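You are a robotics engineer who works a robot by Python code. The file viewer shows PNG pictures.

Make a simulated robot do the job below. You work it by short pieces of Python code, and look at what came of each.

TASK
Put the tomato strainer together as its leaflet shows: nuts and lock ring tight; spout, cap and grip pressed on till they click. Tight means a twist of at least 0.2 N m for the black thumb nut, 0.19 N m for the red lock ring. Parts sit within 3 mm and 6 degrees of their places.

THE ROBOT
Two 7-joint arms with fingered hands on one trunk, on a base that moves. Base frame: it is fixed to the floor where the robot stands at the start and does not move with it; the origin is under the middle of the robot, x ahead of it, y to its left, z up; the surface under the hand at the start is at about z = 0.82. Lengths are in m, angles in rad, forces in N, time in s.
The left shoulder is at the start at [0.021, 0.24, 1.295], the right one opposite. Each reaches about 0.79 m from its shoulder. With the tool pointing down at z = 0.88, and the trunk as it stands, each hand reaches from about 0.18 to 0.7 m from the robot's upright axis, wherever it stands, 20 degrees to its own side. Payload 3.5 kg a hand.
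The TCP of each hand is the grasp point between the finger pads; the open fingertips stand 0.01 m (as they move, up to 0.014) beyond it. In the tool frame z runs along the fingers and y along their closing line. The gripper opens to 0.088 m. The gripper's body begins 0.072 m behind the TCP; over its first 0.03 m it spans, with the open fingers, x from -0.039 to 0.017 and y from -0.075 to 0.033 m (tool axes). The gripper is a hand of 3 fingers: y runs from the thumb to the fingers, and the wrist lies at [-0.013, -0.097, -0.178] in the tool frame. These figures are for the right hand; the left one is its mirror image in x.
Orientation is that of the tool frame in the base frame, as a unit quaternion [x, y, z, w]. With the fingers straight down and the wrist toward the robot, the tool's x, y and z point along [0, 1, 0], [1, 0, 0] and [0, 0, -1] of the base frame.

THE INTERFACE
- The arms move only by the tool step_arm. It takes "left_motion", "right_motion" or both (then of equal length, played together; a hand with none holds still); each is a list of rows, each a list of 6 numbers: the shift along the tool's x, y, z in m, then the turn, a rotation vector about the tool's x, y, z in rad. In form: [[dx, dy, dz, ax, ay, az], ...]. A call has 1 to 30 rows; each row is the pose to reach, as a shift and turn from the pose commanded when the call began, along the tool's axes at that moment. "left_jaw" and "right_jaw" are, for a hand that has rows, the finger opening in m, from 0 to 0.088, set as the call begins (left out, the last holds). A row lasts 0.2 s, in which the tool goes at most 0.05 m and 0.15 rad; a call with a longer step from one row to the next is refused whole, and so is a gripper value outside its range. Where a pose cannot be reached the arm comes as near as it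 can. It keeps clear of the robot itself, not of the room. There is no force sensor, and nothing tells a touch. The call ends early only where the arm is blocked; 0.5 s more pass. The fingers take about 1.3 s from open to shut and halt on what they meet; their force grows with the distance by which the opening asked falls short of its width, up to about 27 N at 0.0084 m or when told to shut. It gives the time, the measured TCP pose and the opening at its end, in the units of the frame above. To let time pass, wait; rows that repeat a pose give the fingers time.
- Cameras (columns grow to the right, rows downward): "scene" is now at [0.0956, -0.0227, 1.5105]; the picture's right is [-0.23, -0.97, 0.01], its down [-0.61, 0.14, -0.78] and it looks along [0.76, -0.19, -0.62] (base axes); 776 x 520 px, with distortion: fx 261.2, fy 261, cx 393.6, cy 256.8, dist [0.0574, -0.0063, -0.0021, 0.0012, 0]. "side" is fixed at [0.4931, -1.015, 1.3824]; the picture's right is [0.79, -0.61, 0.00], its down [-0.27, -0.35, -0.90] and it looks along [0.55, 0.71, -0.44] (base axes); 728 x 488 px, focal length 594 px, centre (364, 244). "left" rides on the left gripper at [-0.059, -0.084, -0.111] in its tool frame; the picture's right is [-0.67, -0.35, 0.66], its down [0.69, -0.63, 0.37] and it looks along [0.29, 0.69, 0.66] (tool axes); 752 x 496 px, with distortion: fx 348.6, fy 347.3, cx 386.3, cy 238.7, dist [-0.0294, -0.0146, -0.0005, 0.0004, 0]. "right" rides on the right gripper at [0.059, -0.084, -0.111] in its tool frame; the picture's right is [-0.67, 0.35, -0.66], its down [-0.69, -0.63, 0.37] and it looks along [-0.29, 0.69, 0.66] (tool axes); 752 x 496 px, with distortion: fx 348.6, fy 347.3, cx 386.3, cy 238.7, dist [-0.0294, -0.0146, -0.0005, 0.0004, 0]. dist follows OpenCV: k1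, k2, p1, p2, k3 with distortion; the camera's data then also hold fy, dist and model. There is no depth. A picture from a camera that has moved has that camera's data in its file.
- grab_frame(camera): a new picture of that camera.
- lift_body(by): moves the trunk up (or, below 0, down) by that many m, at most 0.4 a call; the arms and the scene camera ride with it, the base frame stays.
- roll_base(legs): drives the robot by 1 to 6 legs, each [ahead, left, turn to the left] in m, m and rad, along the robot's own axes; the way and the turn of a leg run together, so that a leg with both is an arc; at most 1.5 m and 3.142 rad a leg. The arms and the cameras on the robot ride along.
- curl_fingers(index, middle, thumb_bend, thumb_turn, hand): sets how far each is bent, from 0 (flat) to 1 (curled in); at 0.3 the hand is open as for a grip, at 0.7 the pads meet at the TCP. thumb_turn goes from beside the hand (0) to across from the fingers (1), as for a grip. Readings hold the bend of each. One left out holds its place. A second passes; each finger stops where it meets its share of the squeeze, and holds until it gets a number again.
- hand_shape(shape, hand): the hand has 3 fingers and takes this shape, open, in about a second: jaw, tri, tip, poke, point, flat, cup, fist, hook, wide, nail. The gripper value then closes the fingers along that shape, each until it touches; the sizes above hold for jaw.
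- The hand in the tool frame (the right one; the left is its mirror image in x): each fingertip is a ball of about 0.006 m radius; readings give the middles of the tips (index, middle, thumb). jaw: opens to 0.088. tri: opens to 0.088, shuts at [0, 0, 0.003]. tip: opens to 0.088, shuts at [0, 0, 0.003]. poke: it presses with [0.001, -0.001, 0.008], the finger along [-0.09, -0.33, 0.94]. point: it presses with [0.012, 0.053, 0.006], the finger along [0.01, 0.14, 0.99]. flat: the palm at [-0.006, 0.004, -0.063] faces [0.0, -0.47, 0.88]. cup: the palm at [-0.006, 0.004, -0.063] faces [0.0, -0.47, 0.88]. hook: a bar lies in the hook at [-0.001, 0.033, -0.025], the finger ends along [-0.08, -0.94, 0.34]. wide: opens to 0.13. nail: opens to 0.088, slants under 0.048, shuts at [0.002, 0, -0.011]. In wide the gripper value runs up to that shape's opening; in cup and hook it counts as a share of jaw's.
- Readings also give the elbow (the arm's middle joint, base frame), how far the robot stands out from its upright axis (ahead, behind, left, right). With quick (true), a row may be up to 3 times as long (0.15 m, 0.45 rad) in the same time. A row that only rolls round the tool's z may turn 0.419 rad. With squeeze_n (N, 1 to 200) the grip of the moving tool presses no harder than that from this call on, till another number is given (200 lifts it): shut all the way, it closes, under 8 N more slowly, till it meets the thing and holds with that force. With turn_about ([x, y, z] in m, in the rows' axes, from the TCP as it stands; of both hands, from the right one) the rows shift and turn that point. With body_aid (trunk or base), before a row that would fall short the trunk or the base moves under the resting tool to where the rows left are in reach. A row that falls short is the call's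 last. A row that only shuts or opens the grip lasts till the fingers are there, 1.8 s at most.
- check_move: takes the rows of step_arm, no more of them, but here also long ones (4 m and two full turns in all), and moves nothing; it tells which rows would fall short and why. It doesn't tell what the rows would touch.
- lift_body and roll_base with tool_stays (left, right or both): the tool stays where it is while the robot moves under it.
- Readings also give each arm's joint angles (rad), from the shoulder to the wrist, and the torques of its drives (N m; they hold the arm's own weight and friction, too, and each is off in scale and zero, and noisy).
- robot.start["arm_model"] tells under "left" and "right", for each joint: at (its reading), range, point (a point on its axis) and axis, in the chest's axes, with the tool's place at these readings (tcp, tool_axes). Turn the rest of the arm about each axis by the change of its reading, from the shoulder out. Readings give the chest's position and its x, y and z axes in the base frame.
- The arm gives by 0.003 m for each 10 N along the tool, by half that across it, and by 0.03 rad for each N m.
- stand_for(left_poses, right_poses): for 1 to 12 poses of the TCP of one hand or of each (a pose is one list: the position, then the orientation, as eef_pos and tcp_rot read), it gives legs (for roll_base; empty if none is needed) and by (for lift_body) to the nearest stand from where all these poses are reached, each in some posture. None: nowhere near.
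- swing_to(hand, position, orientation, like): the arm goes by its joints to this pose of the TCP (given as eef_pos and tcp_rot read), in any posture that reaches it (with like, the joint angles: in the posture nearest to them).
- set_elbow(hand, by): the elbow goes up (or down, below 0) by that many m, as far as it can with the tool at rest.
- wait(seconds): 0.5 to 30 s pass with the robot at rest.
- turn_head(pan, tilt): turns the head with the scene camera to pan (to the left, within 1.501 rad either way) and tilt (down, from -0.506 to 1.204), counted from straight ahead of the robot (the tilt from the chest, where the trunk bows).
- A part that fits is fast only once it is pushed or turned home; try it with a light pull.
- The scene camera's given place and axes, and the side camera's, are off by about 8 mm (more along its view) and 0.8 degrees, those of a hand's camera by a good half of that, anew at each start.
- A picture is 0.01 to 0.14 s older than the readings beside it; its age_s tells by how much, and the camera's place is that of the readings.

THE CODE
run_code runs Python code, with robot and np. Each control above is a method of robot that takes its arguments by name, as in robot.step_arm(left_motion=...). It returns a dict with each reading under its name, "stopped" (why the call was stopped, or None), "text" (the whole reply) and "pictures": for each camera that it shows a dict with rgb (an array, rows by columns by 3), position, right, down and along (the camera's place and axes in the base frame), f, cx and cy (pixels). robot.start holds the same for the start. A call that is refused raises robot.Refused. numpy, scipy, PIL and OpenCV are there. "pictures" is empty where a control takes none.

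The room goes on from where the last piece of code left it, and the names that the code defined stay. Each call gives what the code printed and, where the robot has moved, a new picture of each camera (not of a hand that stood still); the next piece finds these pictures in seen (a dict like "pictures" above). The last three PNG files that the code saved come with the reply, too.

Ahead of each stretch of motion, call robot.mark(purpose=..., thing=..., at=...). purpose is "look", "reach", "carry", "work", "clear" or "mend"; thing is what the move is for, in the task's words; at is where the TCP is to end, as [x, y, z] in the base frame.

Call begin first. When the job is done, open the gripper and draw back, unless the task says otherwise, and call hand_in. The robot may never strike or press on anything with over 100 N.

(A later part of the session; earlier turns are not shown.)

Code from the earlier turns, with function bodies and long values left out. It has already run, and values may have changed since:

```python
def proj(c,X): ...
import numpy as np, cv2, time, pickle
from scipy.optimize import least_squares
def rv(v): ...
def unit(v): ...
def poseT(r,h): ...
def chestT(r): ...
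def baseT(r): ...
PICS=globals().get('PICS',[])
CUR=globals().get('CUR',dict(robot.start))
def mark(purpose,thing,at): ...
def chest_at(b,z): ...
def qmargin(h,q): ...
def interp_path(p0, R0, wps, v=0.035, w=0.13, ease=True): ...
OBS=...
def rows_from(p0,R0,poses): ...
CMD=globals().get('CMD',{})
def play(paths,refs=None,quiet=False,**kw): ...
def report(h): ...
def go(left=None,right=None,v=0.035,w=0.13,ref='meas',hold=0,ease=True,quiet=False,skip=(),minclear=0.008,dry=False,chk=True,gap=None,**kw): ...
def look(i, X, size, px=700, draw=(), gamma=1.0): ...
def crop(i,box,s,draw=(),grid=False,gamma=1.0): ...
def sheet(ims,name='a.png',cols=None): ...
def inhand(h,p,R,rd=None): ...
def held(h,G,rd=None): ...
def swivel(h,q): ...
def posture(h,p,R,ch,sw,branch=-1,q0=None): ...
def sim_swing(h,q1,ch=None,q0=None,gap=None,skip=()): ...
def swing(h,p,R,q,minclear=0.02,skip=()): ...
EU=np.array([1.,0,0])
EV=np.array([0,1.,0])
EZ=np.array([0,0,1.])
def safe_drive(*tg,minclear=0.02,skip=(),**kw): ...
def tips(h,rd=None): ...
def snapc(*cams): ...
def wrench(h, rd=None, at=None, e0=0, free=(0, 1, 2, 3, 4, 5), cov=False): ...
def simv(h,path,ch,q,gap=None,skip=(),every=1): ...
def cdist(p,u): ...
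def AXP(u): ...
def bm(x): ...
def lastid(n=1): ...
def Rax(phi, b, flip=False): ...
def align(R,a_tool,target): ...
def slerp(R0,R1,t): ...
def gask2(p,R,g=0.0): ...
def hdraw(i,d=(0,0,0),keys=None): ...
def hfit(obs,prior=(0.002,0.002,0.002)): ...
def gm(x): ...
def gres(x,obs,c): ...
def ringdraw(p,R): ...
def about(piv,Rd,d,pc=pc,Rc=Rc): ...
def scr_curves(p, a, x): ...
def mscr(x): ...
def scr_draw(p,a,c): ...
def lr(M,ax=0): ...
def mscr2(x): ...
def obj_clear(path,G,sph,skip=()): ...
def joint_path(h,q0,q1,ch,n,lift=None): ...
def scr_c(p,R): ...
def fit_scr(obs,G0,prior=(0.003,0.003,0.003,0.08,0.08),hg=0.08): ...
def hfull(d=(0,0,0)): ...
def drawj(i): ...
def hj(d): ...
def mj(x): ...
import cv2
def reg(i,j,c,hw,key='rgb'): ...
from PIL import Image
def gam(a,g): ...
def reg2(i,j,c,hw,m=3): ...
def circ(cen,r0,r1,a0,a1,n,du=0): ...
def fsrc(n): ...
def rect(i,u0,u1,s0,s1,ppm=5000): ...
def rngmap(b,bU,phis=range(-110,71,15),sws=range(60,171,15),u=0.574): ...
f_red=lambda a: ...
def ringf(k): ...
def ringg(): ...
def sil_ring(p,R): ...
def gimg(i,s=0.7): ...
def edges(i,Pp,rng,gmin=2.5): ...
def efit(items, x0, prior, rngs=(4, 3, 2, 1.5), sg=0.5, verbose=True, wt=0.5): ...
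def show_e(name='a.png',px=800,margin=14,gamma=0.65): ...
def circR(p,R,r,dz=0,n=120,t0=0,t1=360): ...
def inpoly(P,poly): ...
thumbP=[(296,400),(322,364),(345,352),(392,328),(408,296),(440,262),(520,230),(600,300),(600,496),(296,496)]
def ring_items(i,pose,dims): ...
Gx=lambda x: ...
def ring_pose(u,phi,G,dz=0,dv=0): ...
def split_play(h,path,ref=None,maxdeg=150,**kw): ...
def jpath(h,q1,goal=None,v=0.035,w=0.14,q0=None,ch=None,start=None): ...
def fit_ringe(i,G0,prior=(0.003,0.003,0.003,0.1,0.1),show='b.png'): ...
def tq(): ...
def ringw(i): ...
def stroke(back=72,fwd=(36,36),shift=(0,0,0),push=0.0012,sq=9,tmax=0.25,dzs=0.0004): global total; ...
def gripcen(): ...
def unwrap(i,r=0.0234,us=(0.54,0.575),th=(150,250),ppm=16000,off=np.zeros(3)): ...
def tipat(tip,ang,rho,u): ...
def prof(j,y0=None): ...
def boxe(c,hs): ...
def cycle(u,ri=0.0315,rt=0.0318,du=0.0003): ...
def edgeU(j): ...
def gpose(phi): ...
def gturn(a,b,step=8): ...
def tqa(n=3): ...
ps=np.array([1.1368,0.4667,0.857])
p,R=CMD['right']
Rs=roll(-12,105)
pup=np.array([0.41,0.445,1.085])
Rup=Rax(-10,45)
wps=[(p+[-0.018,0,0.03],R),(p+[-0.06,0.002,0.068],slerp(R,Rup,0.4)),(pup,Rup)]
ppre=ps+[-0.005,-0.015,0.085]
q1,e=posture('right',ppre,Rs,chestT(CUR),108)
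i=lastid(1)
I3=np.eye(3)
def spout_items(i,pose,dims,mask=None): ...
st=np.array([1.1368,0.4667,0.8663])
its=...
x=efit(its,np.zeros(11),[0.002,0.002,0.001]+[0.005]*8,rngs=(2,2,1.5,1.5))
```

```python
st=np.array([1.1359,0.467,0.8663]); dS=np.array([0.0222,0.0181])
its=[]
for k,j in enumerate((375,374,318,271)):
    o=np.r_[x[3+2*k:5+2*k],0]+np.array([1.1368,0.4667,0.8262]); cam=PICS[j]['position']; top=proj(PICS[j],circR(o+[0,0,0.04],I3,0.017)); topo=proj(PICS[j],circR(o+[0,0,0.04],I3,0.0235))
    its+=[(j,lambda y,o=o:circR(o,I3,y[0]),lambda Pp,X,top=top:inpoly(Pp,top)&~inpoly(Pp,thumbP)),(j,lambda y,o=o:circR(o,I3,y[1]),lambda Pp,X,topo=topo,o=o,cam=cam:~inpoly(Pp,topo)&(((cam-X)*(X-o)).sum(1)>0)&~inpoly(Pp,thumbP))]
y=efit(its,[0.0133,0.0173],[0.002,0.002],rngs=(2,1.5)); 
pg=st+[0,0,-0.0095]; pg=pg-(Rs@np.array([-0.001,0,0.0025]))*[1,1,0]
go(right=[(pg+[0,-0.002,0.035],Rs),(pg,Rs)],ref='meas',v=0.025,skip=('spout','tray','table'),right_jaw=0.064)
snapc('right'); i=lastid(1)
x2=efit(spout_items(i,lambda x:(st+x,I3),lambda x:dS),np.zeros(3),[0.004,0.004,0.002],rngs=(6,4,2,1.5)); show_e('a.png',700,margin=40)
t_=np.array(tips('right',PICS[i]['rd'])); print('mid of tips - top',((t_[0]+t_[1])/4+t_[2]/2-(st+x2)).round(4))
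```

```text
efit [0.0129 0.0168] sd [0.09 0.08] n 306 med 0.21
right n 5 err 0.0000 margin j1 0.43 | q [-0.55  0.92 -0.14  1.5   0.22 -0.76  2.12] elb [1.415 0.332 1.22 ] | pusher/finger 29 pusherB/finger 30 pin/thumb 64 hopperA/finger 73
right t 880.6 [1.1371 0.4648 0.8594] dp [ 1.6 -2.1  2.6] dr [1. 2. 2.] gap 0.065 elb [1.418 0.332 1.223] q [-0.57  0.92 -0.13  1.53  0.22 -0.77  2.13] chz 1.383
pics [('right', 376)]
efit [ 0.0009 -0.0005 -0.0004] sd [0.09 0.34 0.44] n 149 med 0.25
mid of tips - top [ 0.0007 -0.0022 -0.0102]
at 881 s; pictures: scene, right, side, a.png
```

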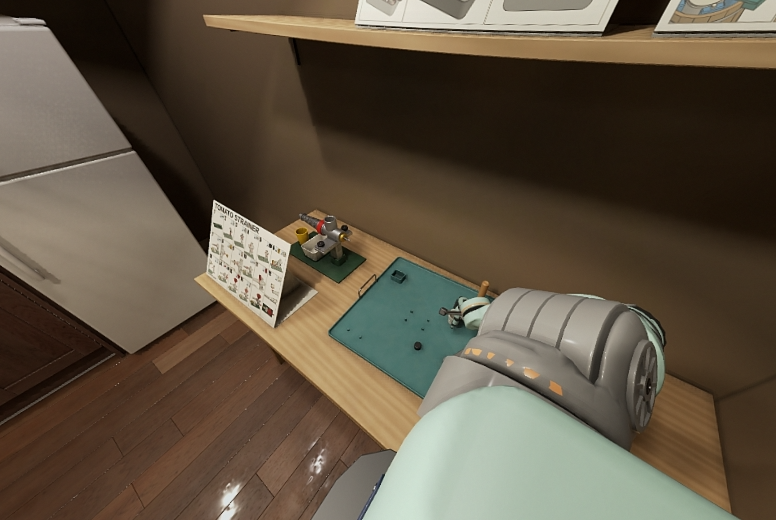

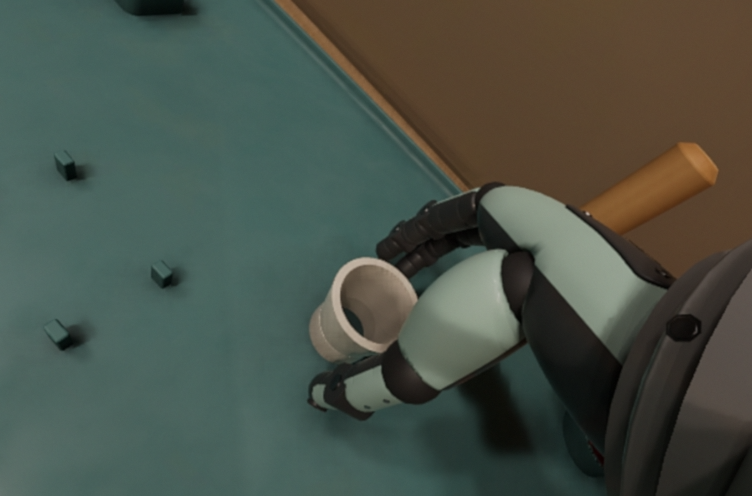

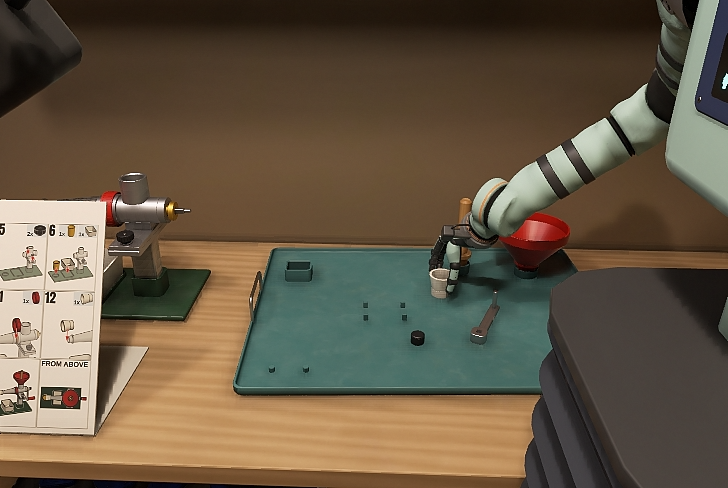

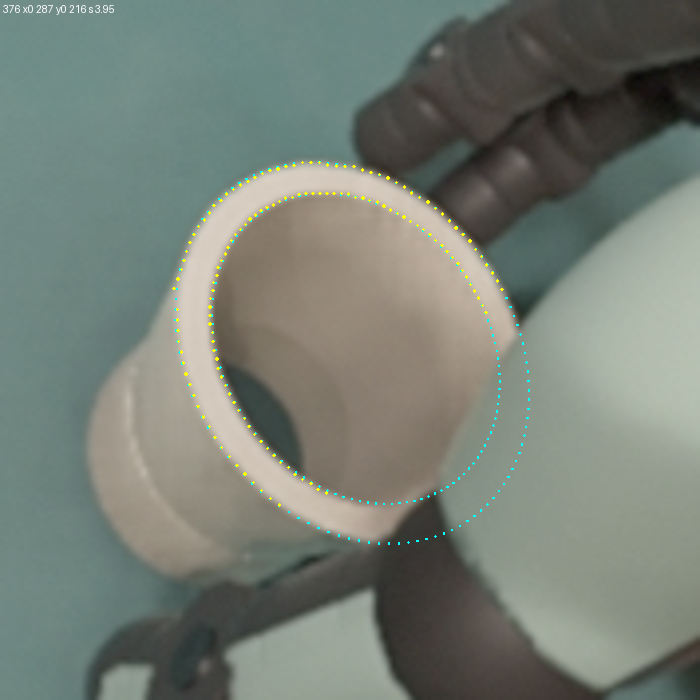

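```python
G0=inhand('right',st+x2-np.array([-0.0006,0.002,-0.001]),I3,PICS[376]['rd'])
p,R=CMD['right']; p1=p+[-0.0006,0.002,-0.001]
play({'right':[(p1,R)]*6},quiet=True,right_jaw=0.024,squeeze_n=14); print('gap',CUR['right_finger_gap'])
OBS.pop('spout'); mark('carry','white spout',AXP(0.425))
play({'right':[(p1+[-0.002*z/0.07,-0.008*z/0.07,z],R) for z in (0.005,0.018,0.04,0.06,0.07)]},quiet=True); print('gap',CUR['right_finger_gap'])
snapc('right'); i=lastid(1)
def spout_full(i,pose):
    c=PICS[i]; cam=c['position']; p0,R0=pose(np.zeros(12)); top=proj(c,circR(p0,R0,0.0168)); topo=proj(c,circR(p0,R0,0.0238)); o=p0-R0[:,2]*0.04
    nt=lambda Pp,X:~inpoly(Pp,thumbP)
    return [(i,lambda x:circR(*pose(x),0.0222),nt),(i,lambda x:circR(*pose(x),0.0181),nt),
      (i,lambda x:circR(*pose(x),0.0129,-0.04),lambda Pp,X:inpoly(Pp,top)&nt(Pp,X)),
      (i,lambda x:circR(*pose(x),0.0168,-0.04),lambda Pp,X:~inpoly(Pp,topo)&(((cam-X)*(X-o)).sum(1)>0)&nt(Pp,X))]
def fit_in(i,G0,items,prior=(0.003,0.003,0.003,0.1,0.1),rngs=(6,4,2,1.5),show='a.png',h='right'):
    rd=PICS[i]['rd']; Gx=lambda x:(G0[0]+x[:3],G0[1]@rv([x[3],x[4],x[5] if len(prior)>5 else 0]))
    x=efit(items(i,lambda x:held(h,Gx(x),rd)),np.zeros(len(prior)),prior,rngs=rngs)
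    if show: show_e(show,800,margin=30)
    G=Gx(x); p,R=held(h,G,rd); print('in hand',G[0].round(4),G[1][:,2].round(3),'world',p.round(4),'axis',R[:,2].round(3)); return G
print(G0[0],G0[1][:,2]); Gsp=fit_in(i,G0,spout_full)
```

```text
gap 0.0314
gap 0.0313
pics [('right', 377)]
[ 0.0013 -0.0003 -0.0079] [ 0.2099  0.0002 -0.9777]
efit [-0.0002 -0.0005 -0.003  -0.0151  0.0711] sd [0.14 0.28 0.36 3.5  3.9 ] n 203 med 0.28
in hand [ 0.0011 -0.0008 -0.0108] [ 0.138 -0.004 -0.99 ] world [1.1355 0.4603 0.9393] axis [0.067 0.021 0.998]
at 884 s; pictures: scene, right, side, a.png
```

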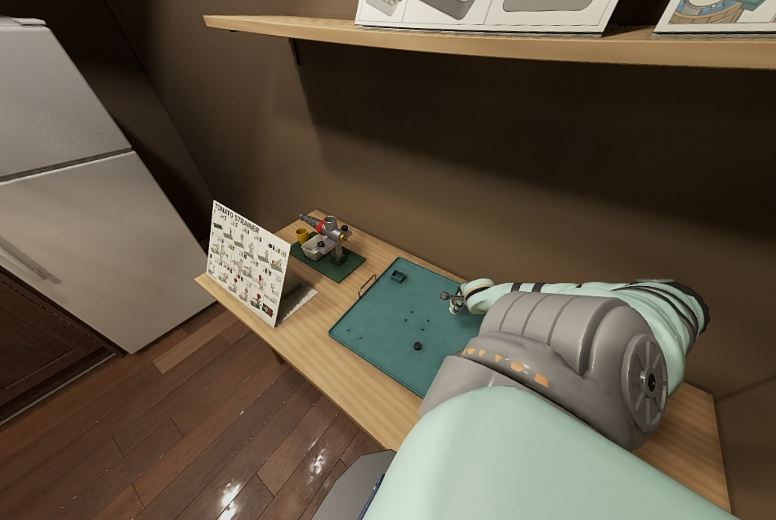

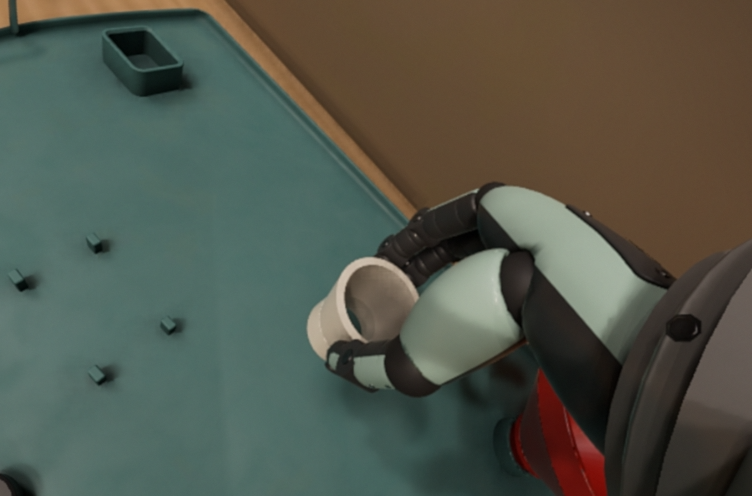

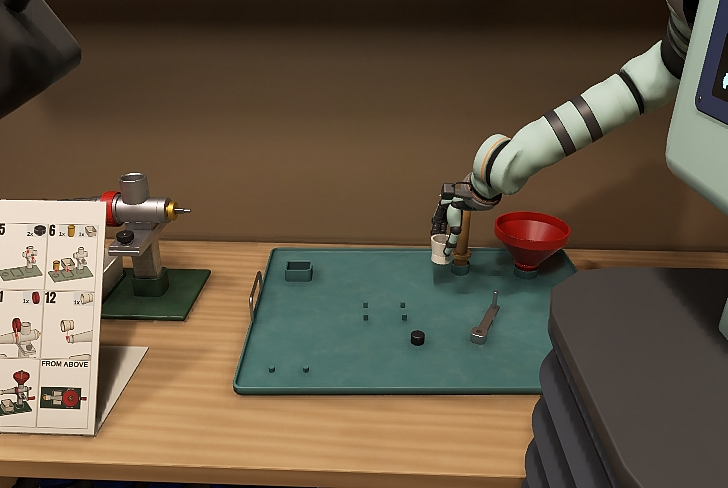

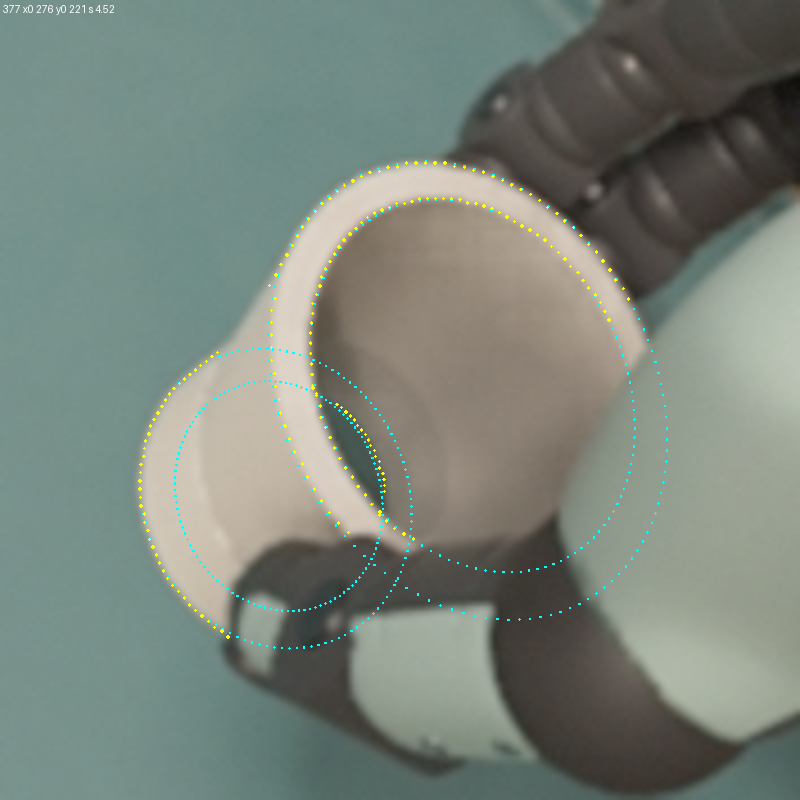

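```python
def spout_pose(um,phi,G,dz=0,dv=0):
    T=align(Rax(phi,82),G[1][:,2],-EU); return AXP(um-0.04)+[0,dv,dz]-T@G[0],T
bUf=0.53; dU=baseT(CUR)[0]-bUf; phi0=-50
pcar,Rcar=spout_pose(0.425,phi0,Gsp,dz=0.115); pc2=pcar+[dU,0,0]; print(pc2)
p,R=CMD['right']
wps=[(np.array([1.115,0.43,1.01]),slerp(R,Rcar,0.2)),(np.array([1.13,0.43,1.08]),slerp(R,Rcar,0.6)),(pc2,Rcar)]
path=interp_path(p,R,wps,w=0.14)
qc=simv('right',path,chestT(CUR),np.array(CUR['right_joint angles']),gap=0.035,every=2); print(obj_clear(path,Gsp,[(0,0,-0.02,0.028)]))
chf=chest_at(np.array([bUf,-0.136,180]),1.382)
q=simv('right',interp_path(pcar,Rcar,[spout_pose(0.425,phi0,Gsp),spout_pose(0.456,phi0,Gsp)]),chf,qc,gap=0.035,every=2,skip=('scrD',))
```

```text
[1.1739 0.4452 1.1047]
0 [1.13  0.455 0.941] e 0.000 [-0.71  1.11 -0.01  1.83  0.52 -1.01  2.14] m j1 0.44 sw 105 pusher/finger 47 pusherB/finger 90
2 [1.117 0.433 1.003] e 0.000 [-0.72  1.41  0.04  1.97  1.02 -1.25  2.07] m j1 0.43 sw 111 pusher/finger 96 shelf/upper 127
4 [1.12  0.43  1.034] e 0.000 [-0.64  1.61 -0.    1.92  1.41 -1.37  1.89] m j1 0.51 sw 117 shelf/upper 84 pusher/finger 108
6 [1.126 0.43  1.061] e 0.000 [-0.39  1.68 -0.18  1.84  1.73 -1.62  1.72] m j4 0.68 sw 117 shelf/upper 75 pusher/finger 119
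8 [1.135 0.432 1.083] e 0.000 [-0.13  1.62 -0.36  1.74  1.96 -1.99  1.66] m j4 0.78 sw 111 shelf/upper 94 pusher/finger 128
10 [1.153 0.438 1.093] e 0.000 [ 0.06  1.56 -0.53  1.63  2.14 -2.31  1.65] m j6 0.55 sw 108 shelf/upper 114 pusher/finger 126
12 [1.17  0.444 1.102] e 0.000 [ 0.22  1.51 -0.73  1.54  2.33 -2.6   1.69] m j6 0.26 sw 111 pusher/finger 122 shelf/upper 127
13 [1.174 0.445 1.105] e 0.000 [ 0.26  1.5  -0.79  1.52  2.39 -2.67  1.7 ] m j6 0.19 sw 111 pusher/finger 120 shelf/upper 129
pusher 71 tray 77 pusherB 83
0 [0.396 0.445 1.09 ] e 0.000 [ 0.26  1.44 -0.82  1.46  2.35 -2.69  1.7 ] m j6 0.18 sw 111 leaflet/cam 89 scrC/finger 103
2 [0.396 0.445 1.032] e 0.000 [ 0.19  1.24 -0.71  1.29  2.12 -2.65  1.6 ] m j6 0.21 sw 102 leaflet/cam 80 scrC/finger 85
4 [0.412 0.445 0.99 ] e 0.000 [ 0.11  1.12 -0.61  1.2   1.9  -2.56  1.48] m j6 0.30 sw 99 cup/finger 52 scrC/finger 67
5 [0.427 0.445 0.99 ] e 0.000 [ 0.06  1.14 -0.6   1.25  1.9  -2.54  1.49] m j6 0.32 sw 99 cup/finger 49 scrC/finger 53
at 884 s; pictures: none, as the robot has not moved
```

```python
print(robot.check_move(right_motion=rows_from(*CMD['right'],path))['text'][:60])
ok=split_play('right',path); print(ok,CUR['right_finger_gap'],swivel('right',np.array(CUR['right_joint angles'])))
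if ok and CUR['right_finger_gap']>0.026:
    safe_drive([bUf-0.008,-0.138,180],minclear=0.015)
snapc('right'); i=lastid(1)
Gsp2=fit_in(i,Gsp,spout_full)
sheet([look(i,AXP(0.48),0.16,800,gamma=0.6,draw=scr_draw(AXP(0.573),-EU,PICS[i]))],'b.png',cols=1)
```

```text
every row is in reach
right fingertips at the last pose, as 
right t 887.6 [1.1743 0.4463 1.1064] dp [0.4 1.1 1.7] dr [-3. -7.  0.] gap 0.0311 elb [1.245 0.401 1.357] q [ 0.26  1.52 -0.81  1.53  2.38 -2.65  1.68] chz 1.381
True 0.0311 114
drive left fridge/finger 412 wallR/upper 479 table/thumb 632
drive right hNeck/finger 27 ring/finger 54 gasket/finger 60
base margin 0.005
base [  0.5193  -0.1425 180.3184]
pics [('right', 378)]
efit [-0.0016 -0.0016 -0.0032 -0.0128  0.05  ] sd [0.18 0.38 0.48 4.36 4.57] n 160 med 0.40
in hand [-0.0005 -0.0024 -0.0141] [ 0.087 -0.004 -0.996] world [0.3695 0.4437 1.1075] axis [-0.999  0.04   0.03 ]
at 892 s; pictures: scene, right, left, side, a.png, b.png
```

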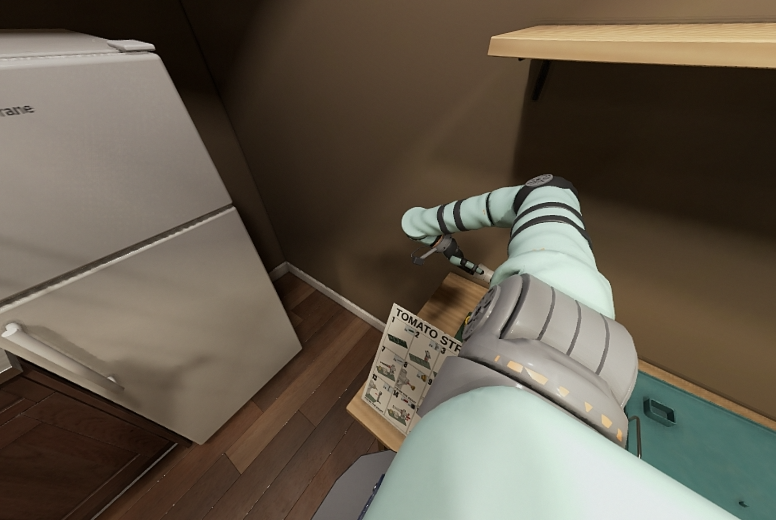

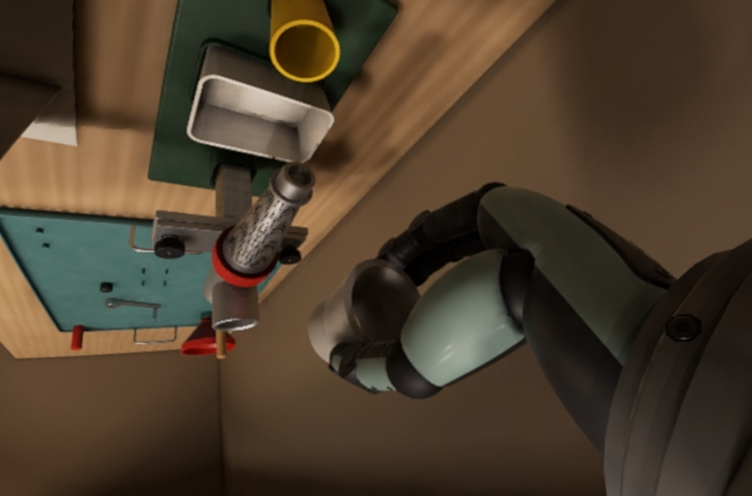

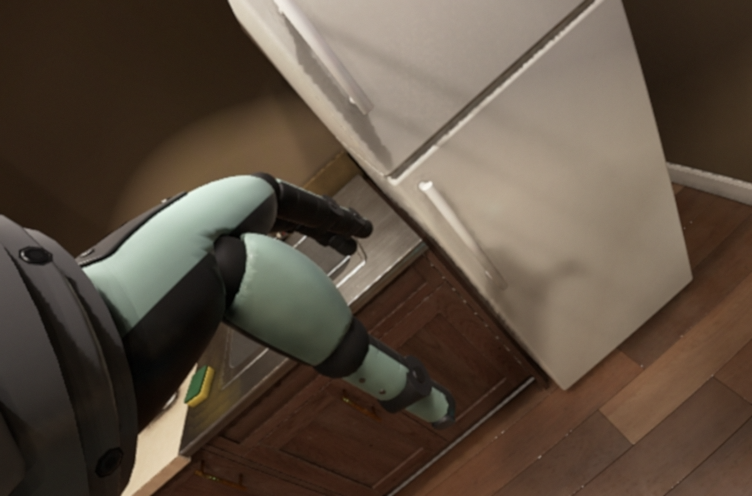

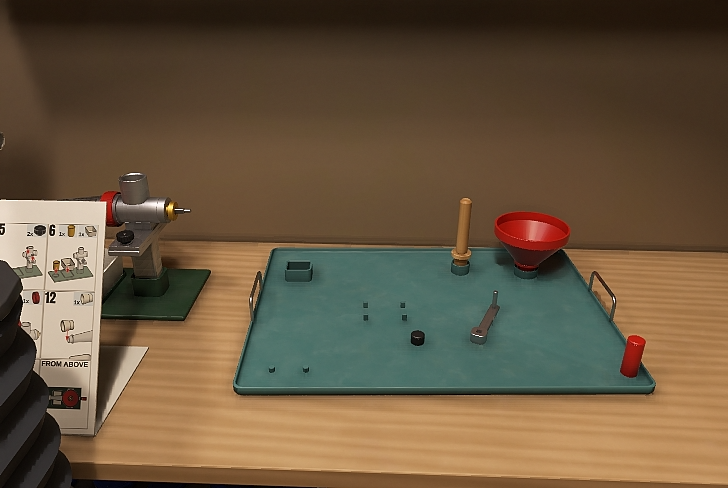

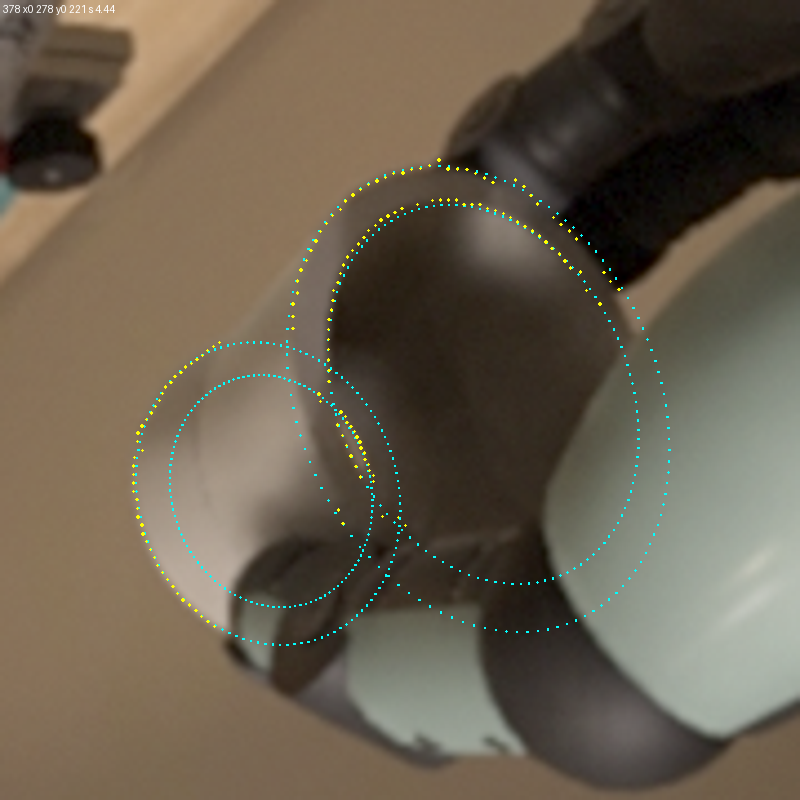

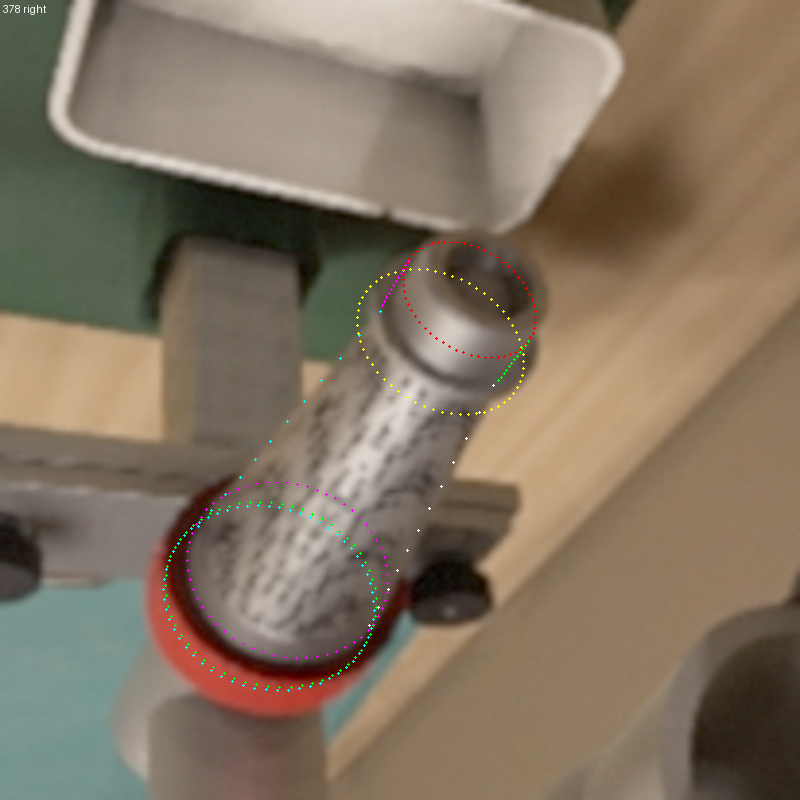

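```python
Gsp=((Gsp[0]*0.3+Gsp2[0]*0.7),Gsp2[1])
go(right=[spout_pose(0.408,phi0,Gsp,dz=0.04),spout_pose(0.412,phi0,Gsp)],ref='meas',v=0.03,gap=0.035)
snapc('right'); i=lastid(1)
Gsp3=fit_in(i,Gsp,spout_full)
sheet([look(i,AXP(0.44),0.1,900,gamma=0.55,draw=scr_draw(AXP(0.573),-EU,PICS[i])),look(373,AXP(0.46),0.1,900,gamma=0.55,draw=scr_draw(AXP(0.573),-EU,PICS[373]))],'b.png',cols=2)
```

```text
right n 5 err 0.0000 margin j6 0.22 | q [ 0.19  1.11 -0.65  1.15  1.87 -2.56  1.44] elb [0.442 0.358 1.241] | scrD/finger 49 cup/finger 57 leaflet/cam 76 scrC/finger 95
right t 893.6 [0.381  0.4431 0.9884] dp [-4.1 -2.2  0. ] dr [-0. -2. -6.] gap 0.0303 elb [0.423 0.364 1.26 ] q [ 0.28  1.19 -0.88  1.18  1.94 -2.4   1.4 ] chz 1.382
pics [('right', 379)]
efit [ 0.0005  0.0016  0.0002 -0.0424 -0.0174] sd [0.16 0.32 0.4  4.65 5.62] n 156 med 0.34
in hand [ 0.0005 -0.0003 -0.0129] [ 0.093  0.041 -0.995] world [0.37   0.4432 0.9883] axis [-0.999  0.028 -0.04 ]
at 894 s; pictures: scene, right, side, a.png, b.png
```

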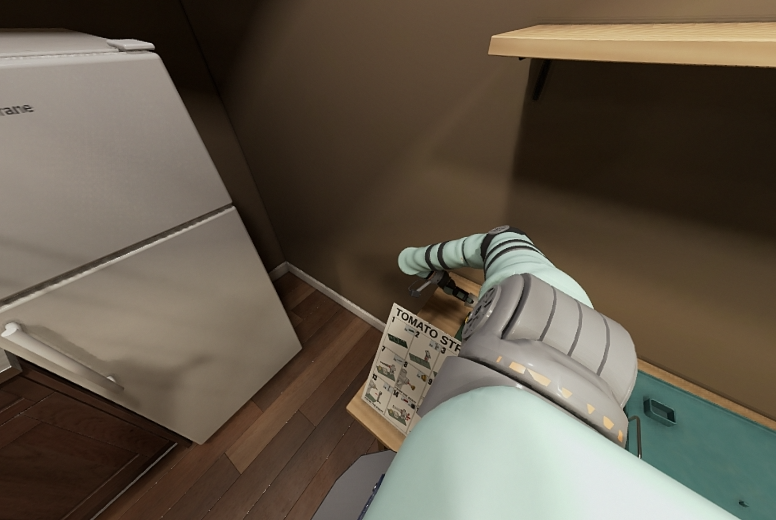

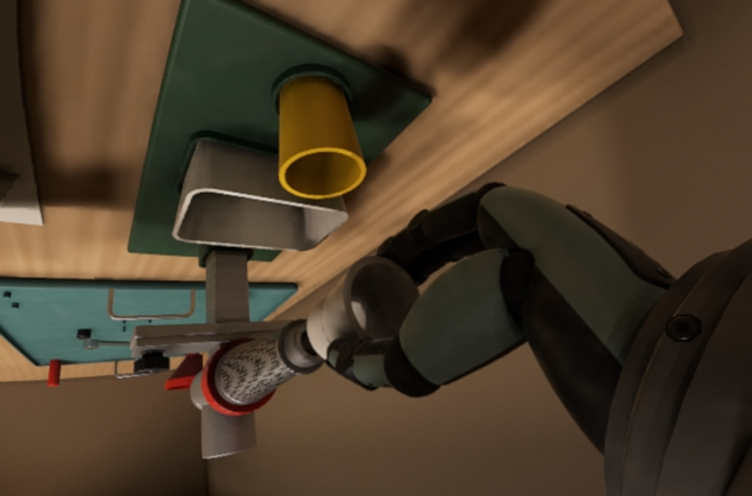

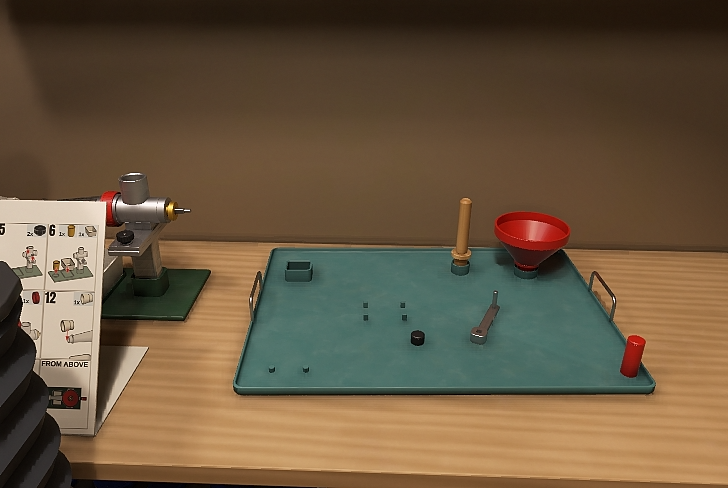

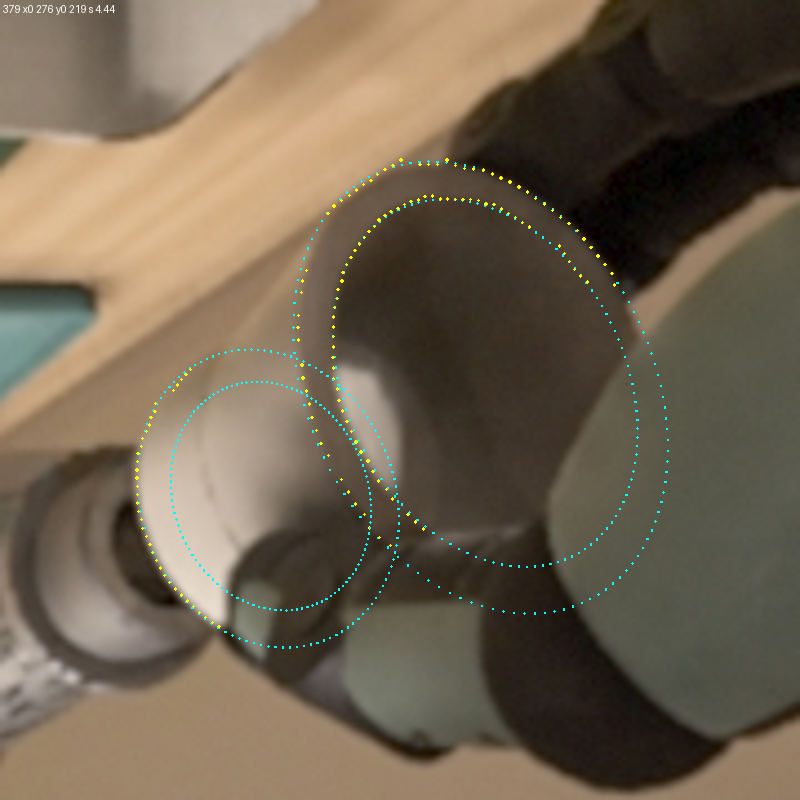

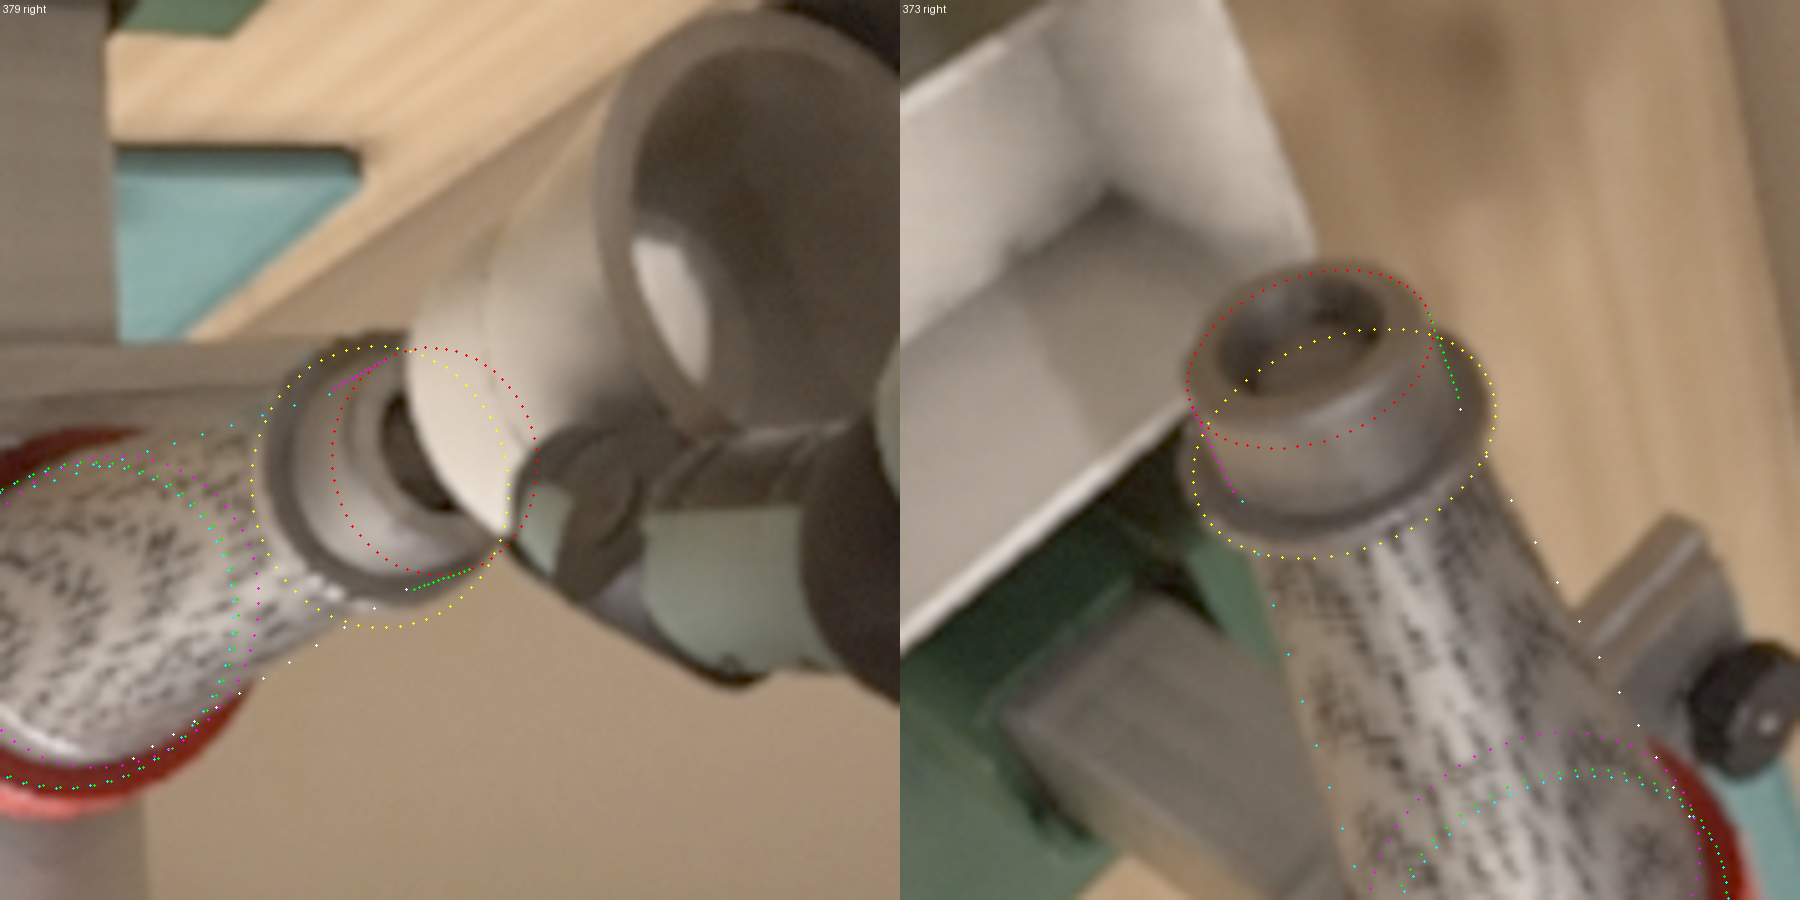

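```python
def enh(i,box,s,lo=0,hi=200,g=0.6):
    x0,y0,x1,y1=box; a=PICS[i]['rgb'][y0:y1,x0:x1].astype(np.float32); a=cv2.resize(a,None,fx=s,fy=s,interpolation=cv2.INTER_CUBIC); a=np.clip((a-lo)/(hi-lo),0,1)**g
    return (a*255).astype(np.uint8)
print(proj(PICS[378],AXP(0.447)),proj(PICS[373],AXP(0.447)),proj(PICS[379],AXP(0.447)))
A=enh(379,(270,245,430,385),7,5,170,0.6)
Image.fromarray(A).save('a.png')
u=proj(PICS[378],AXP(0.447)).astype(int); v=proj(PICS[373],AXP(0.449)).astype(int)
B=np.hstack([enh(378,(u[0]-32,u[1]-32,u[0]+32,u[1]+32),12,5,150),enh(373,(v[0]-64,v[1]-64,v[0]+64,v[1]+64),6,5,150)]); Image.fromarray(B).save('b.png'); print(u,v)
```

```text
[293.1776 182.2813] [240.4251 283.942 ] [309.6643 345.4847]
[293 182] [241 286]
at 894 s; pictures: a.png, b.png
```

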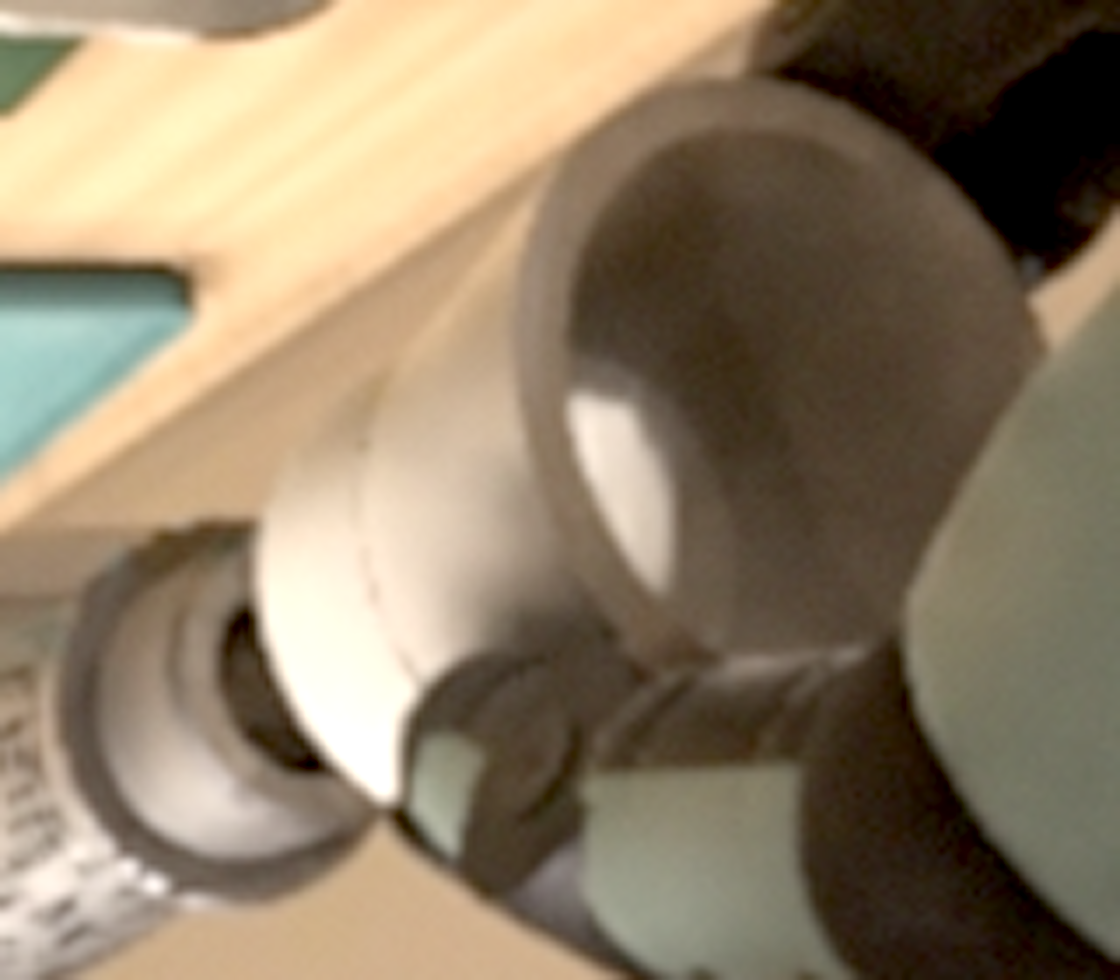

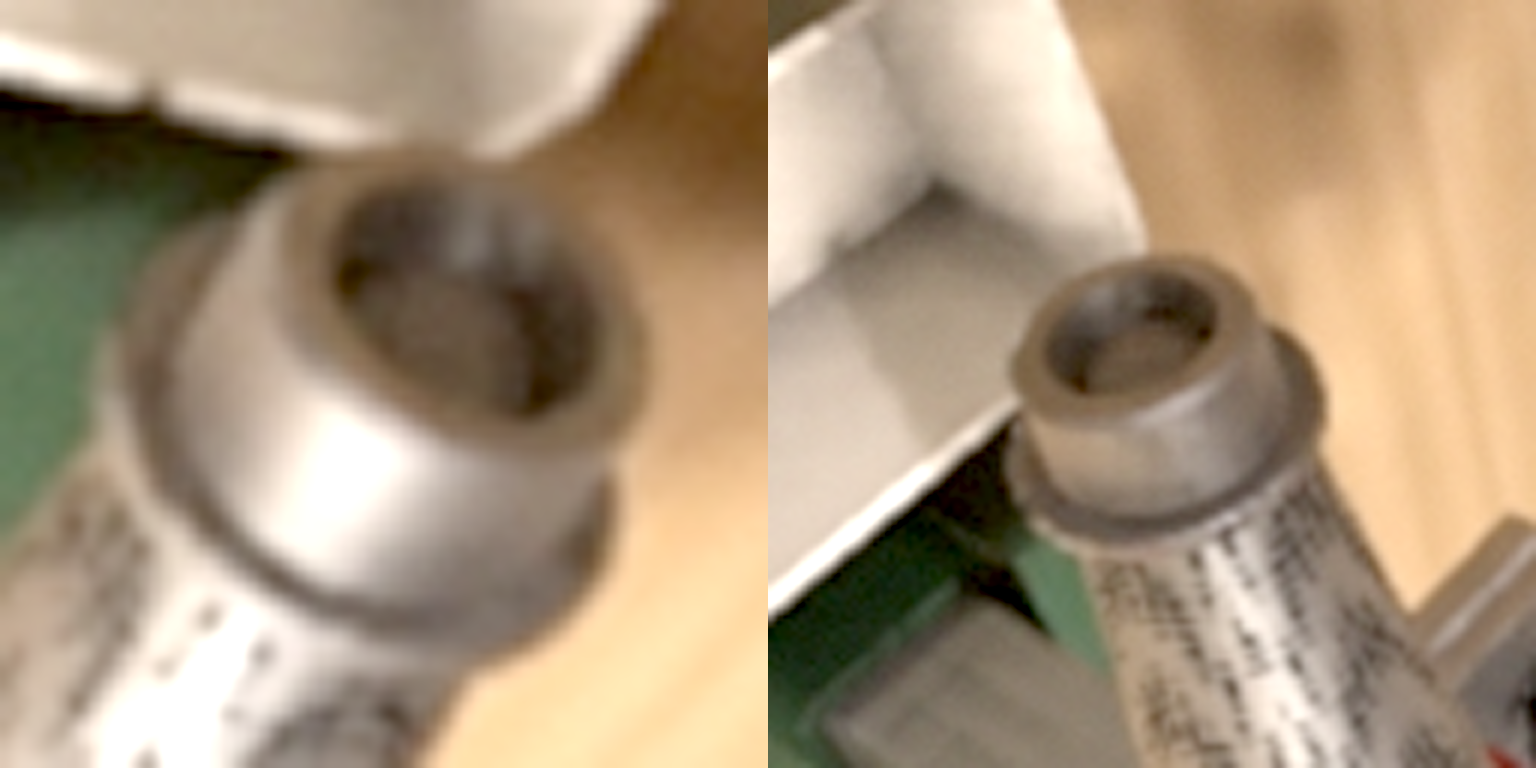

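```python
def raw(P,x0,y0,s,ox=0): P=np.array(P,float); return (P-[ox,0]+0.5)/s-0.5+[x0,y0]
r379=lambda P:raw(P,270,245,7); r378=lambda P:raw(P,261,150,12); r373=lambda P:raw(P,177,222,6,768)
TIPO={379:dict(bead=r379([(255,522),(190,527),(130,555),(85,600),(62,670),(65,745),(100,820),(160,875),(230,897),(300,885),(365,832)]),base=r379([(115,620),(100,690),(115,770),(165,835),(230,857),(290,850)]),face=r379([(215,570),(182,620),(172,680),(195,750),(245,798),(310,815)]),bore=r379([(240,605),(219,660),(235,720),(275,762),(320,772)])),
378:dict(face=r378([(440,148),(370,150),(305,185),(282,250),(305,340),(370,410),(450,447),(540,460),(620,430),(650,360),(625,270)]),bore=r378([(420,180),(355,200),(333,260),(360,340),(430,400),(520,422),(585,390),(600,330),(560,240),(490,190)]),bead=r378([(235,215),(160,255),(120,330),(125,420),(170,510),(250,590),(350,640),(450,655),(550,620),(610,540)]),base=r378([(185,350),(180,430),(220,520),(300,585),(400,612)])),
373:dict(face=r373([(1170,252),(1100,268),(1040,320),(1012,370),(1035,412),(1095,425),(1170,405),(1235,360),(1260,310),(1230,268)]),bore=r373([(1165,270),(1100,288),(1055,330),(1045,365),(1080,395),(1140,392),(1200,355),(1217,315),(1200,280)]),bead=r373([(1270,322),(1310,350),(1328,400),(1305,455),(1240,510),(1160,535),(1080,535),(1025,505),(1007,465)]))}
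RU=np.c_[EV,EZ,EU]
def cd(i,X,Pp):
    C=proj(PICS[i],X); return np.array([cdist(C,u) for u in Pp]).ravel()
def tipm(c,d): return dict(face=circR(c,RU,d[0],0,73),bore=circR(c,RU,d[1],0,73),bead=circR(c,RU,d[2],d[3],73),base=circR(c,RU,d[4],d[3],73))
d0=np.array([0.0124,0.0086,0.0162,0.0125,0.0126]); ids=[379,378,373]
def res(x):
    r=[]
    for k,i in enumerate(ids):
        M=tipm(AXP(0.4437)+x[:3]+x[8+3*k:11+3*k],d0+x[3:8])
        for nm,Pp in TIPO[i].items(): r+=list(cd(i,M[nm],Pp)/0.5)
    res.r=np.array(r)*0.5
    return np.r_[r,x[:3]/0.005,x[3:8]/0.001,x[8:14]/0.0012,x[14:17]/0.002]
s=least_squares(res,np.zeros(17),x_scale=1e-3); x=s.x; res(x); sd=np.sqrt(np.diag(np.linalg.inv(s.jac.T@s.jac)))
print('tip',(AXP(0.4437)+x[:3]).round(4),'dims',(d0+x[3:8]).round(4),'offs',(x[8:]*1e3).round(1),'sd',(sd[:3]*1e3).round(1),'rms',res.r.std().round(2))
tip379=AXP(0.4437)+x[:3]+x[8:11]; dT=d0+x[3:8]; print(tip379)
SPO=dict(ro=r379([(740,78),(660,88),(590,130),(540,200),(517,300),(522,420),(555,530),(610,625),(850,110),(940,175),(1010,265),(1045,340)]),ri=r379([(740,128),(670,140),(610,200),(575,280),(567,380),(590,470),(635,560),(690,635),(850,155)]),bo=r379([(285,470),(260,530),(258,590),(280,680),(325,755),(385,805)]),st=r379([(372,430),(360,500),(368,580),(395,650),(420,690)]))
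def spm(p,R,hs=0.028): return dict(ro=circR(p,R,0.0222,0,73),ri=circR(p,R,0.0181,0,73),bo=circR(p,R,0.0168,-0.04,73),st=circR(p,R,0.0168,-hs,73))
rd=PICS[379]['rd']; Gx=lambda x:(Gsp3[0]+x[:3],Gsp3[1]@rv([x[3],x[4],0]))
def res2(x):
    M=spm(*held('right',Gx(x),rd),0.028+x[5]); r=np.concatenate([cd(379,M[k],v) for k,v in SPO.items()]); res2.r=r
    return np.r_[r/0.5,x[:3]/0.003,x[3:5]/0.1,x[5]/0.002]
s=least_squares(res2,np.zeros(6),x_scale=1e-3); res2(s.x); G4=Gx(s.x); p,R=held('right',G4,rd); print(s.x.round(4),res2.r.std().round(2),np.sqrt(np.diag(np.linalg.inv(s.jac.T@s.jac))).round(4))
print('in hand',G4[0].round(4),G4[1][:,2].round(3),'mouth',(p-R[:,2]*0.04).round(4),'axis',R[:,2].round(3),'mouth-tip',(p-R[:,2]*0.04-tip379).round(4))
t_=np.array(tips('right',rd)); L=(t_-p)@R; print(np.c_[np.linalg.norm(L[:,:2],axis=1),L[:,2],np.degrees(np.arctan2(L[:,1],L[:,0]))].round(4))
```

```text
tip [0.4415 0.4464 0.9887] dims [0.0117 0.0084 0.016  0.0137 0.0129] offs [ 1.6 -0.1 -0.4 -1.   0.9 -0.8 -2.  -2.   3. ] sd [2.1 1.2 1.3] rms 0.52
[0.4431 0.4463 0.9883]
[-0.0005  0.0004  0.0006 -0.0053  0.0081 -0.0016] 0.56 [0.0001 0.0003 0.0004 0.0035 0.0051 0.0002]
in hand [ 0.0001  0.0002 -0.0123] [ 0.084  0.044 -0.996] mouth [0.4106 0.4423 0.9896] axis [-0.999  0.037 -0.036] mouth-tip [-0.0326 -0.0041  0.0013]
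[[  0.0232  -0.015  125.538 ]
 [  0.0219  -0.0154  85.7899]
 [  0.0231  -0.0146 -79.3837]]
at 894 s; pictures: none, as the robot has not moved
```

```python
Gsp=G4; axS=unit(np.array([-1,0.004,-0.010]))
def target(G,mouth,ax,L,rd=None):
    t,T=poseT(rd or CUR,'right'); T1=align(T,G[1][:,2],ax); c,C=CMD['right']; t1=mouth+ax*L-T1@G[0]
    return c+(t1-t),T1@T.T@C
pt,Rt=target(Gsp,tip379+axS*0.007,axS,0.04,PICS[379]['rd'])
play({'right':interp_path(*CMD['right'],[(pt,Rt)],v=0.009)},quiet=True); report('right')
w0=wrench('right',free=(0,1,2))[:3]; print(w0.round(1))
snapc('right'); i=lastid(1)
Image.fromarray(enh(i,(270,245,430,385),7,5,170,0.6)).save('a.png')
p,R=held('right',Gsp,PICS[i]['rd'])
sheet([crop(PICS[i],(270,245,430,385),7,list(spm(p,R,0.0264).values())+list(tipm(tip379,dT).values()),gamma=0.55)],'b.png',cols=1)
```

```text
right t 894.7 [0.4068 0.4472 0.991 ] dp [-3.8 -1.3  3.3] dr [-3. -2. -4.] gap 0.0303 elb [0.452 0.377 1.271] q [ 0.16  1.25 -0.81  1.3   1.87 -2.33  1.38] chz 1.382
[-0.1 -0.5  1.5]
pics [('right', 380)]
at 895 s; pictures: scene, right, side, a.png, b.png
```

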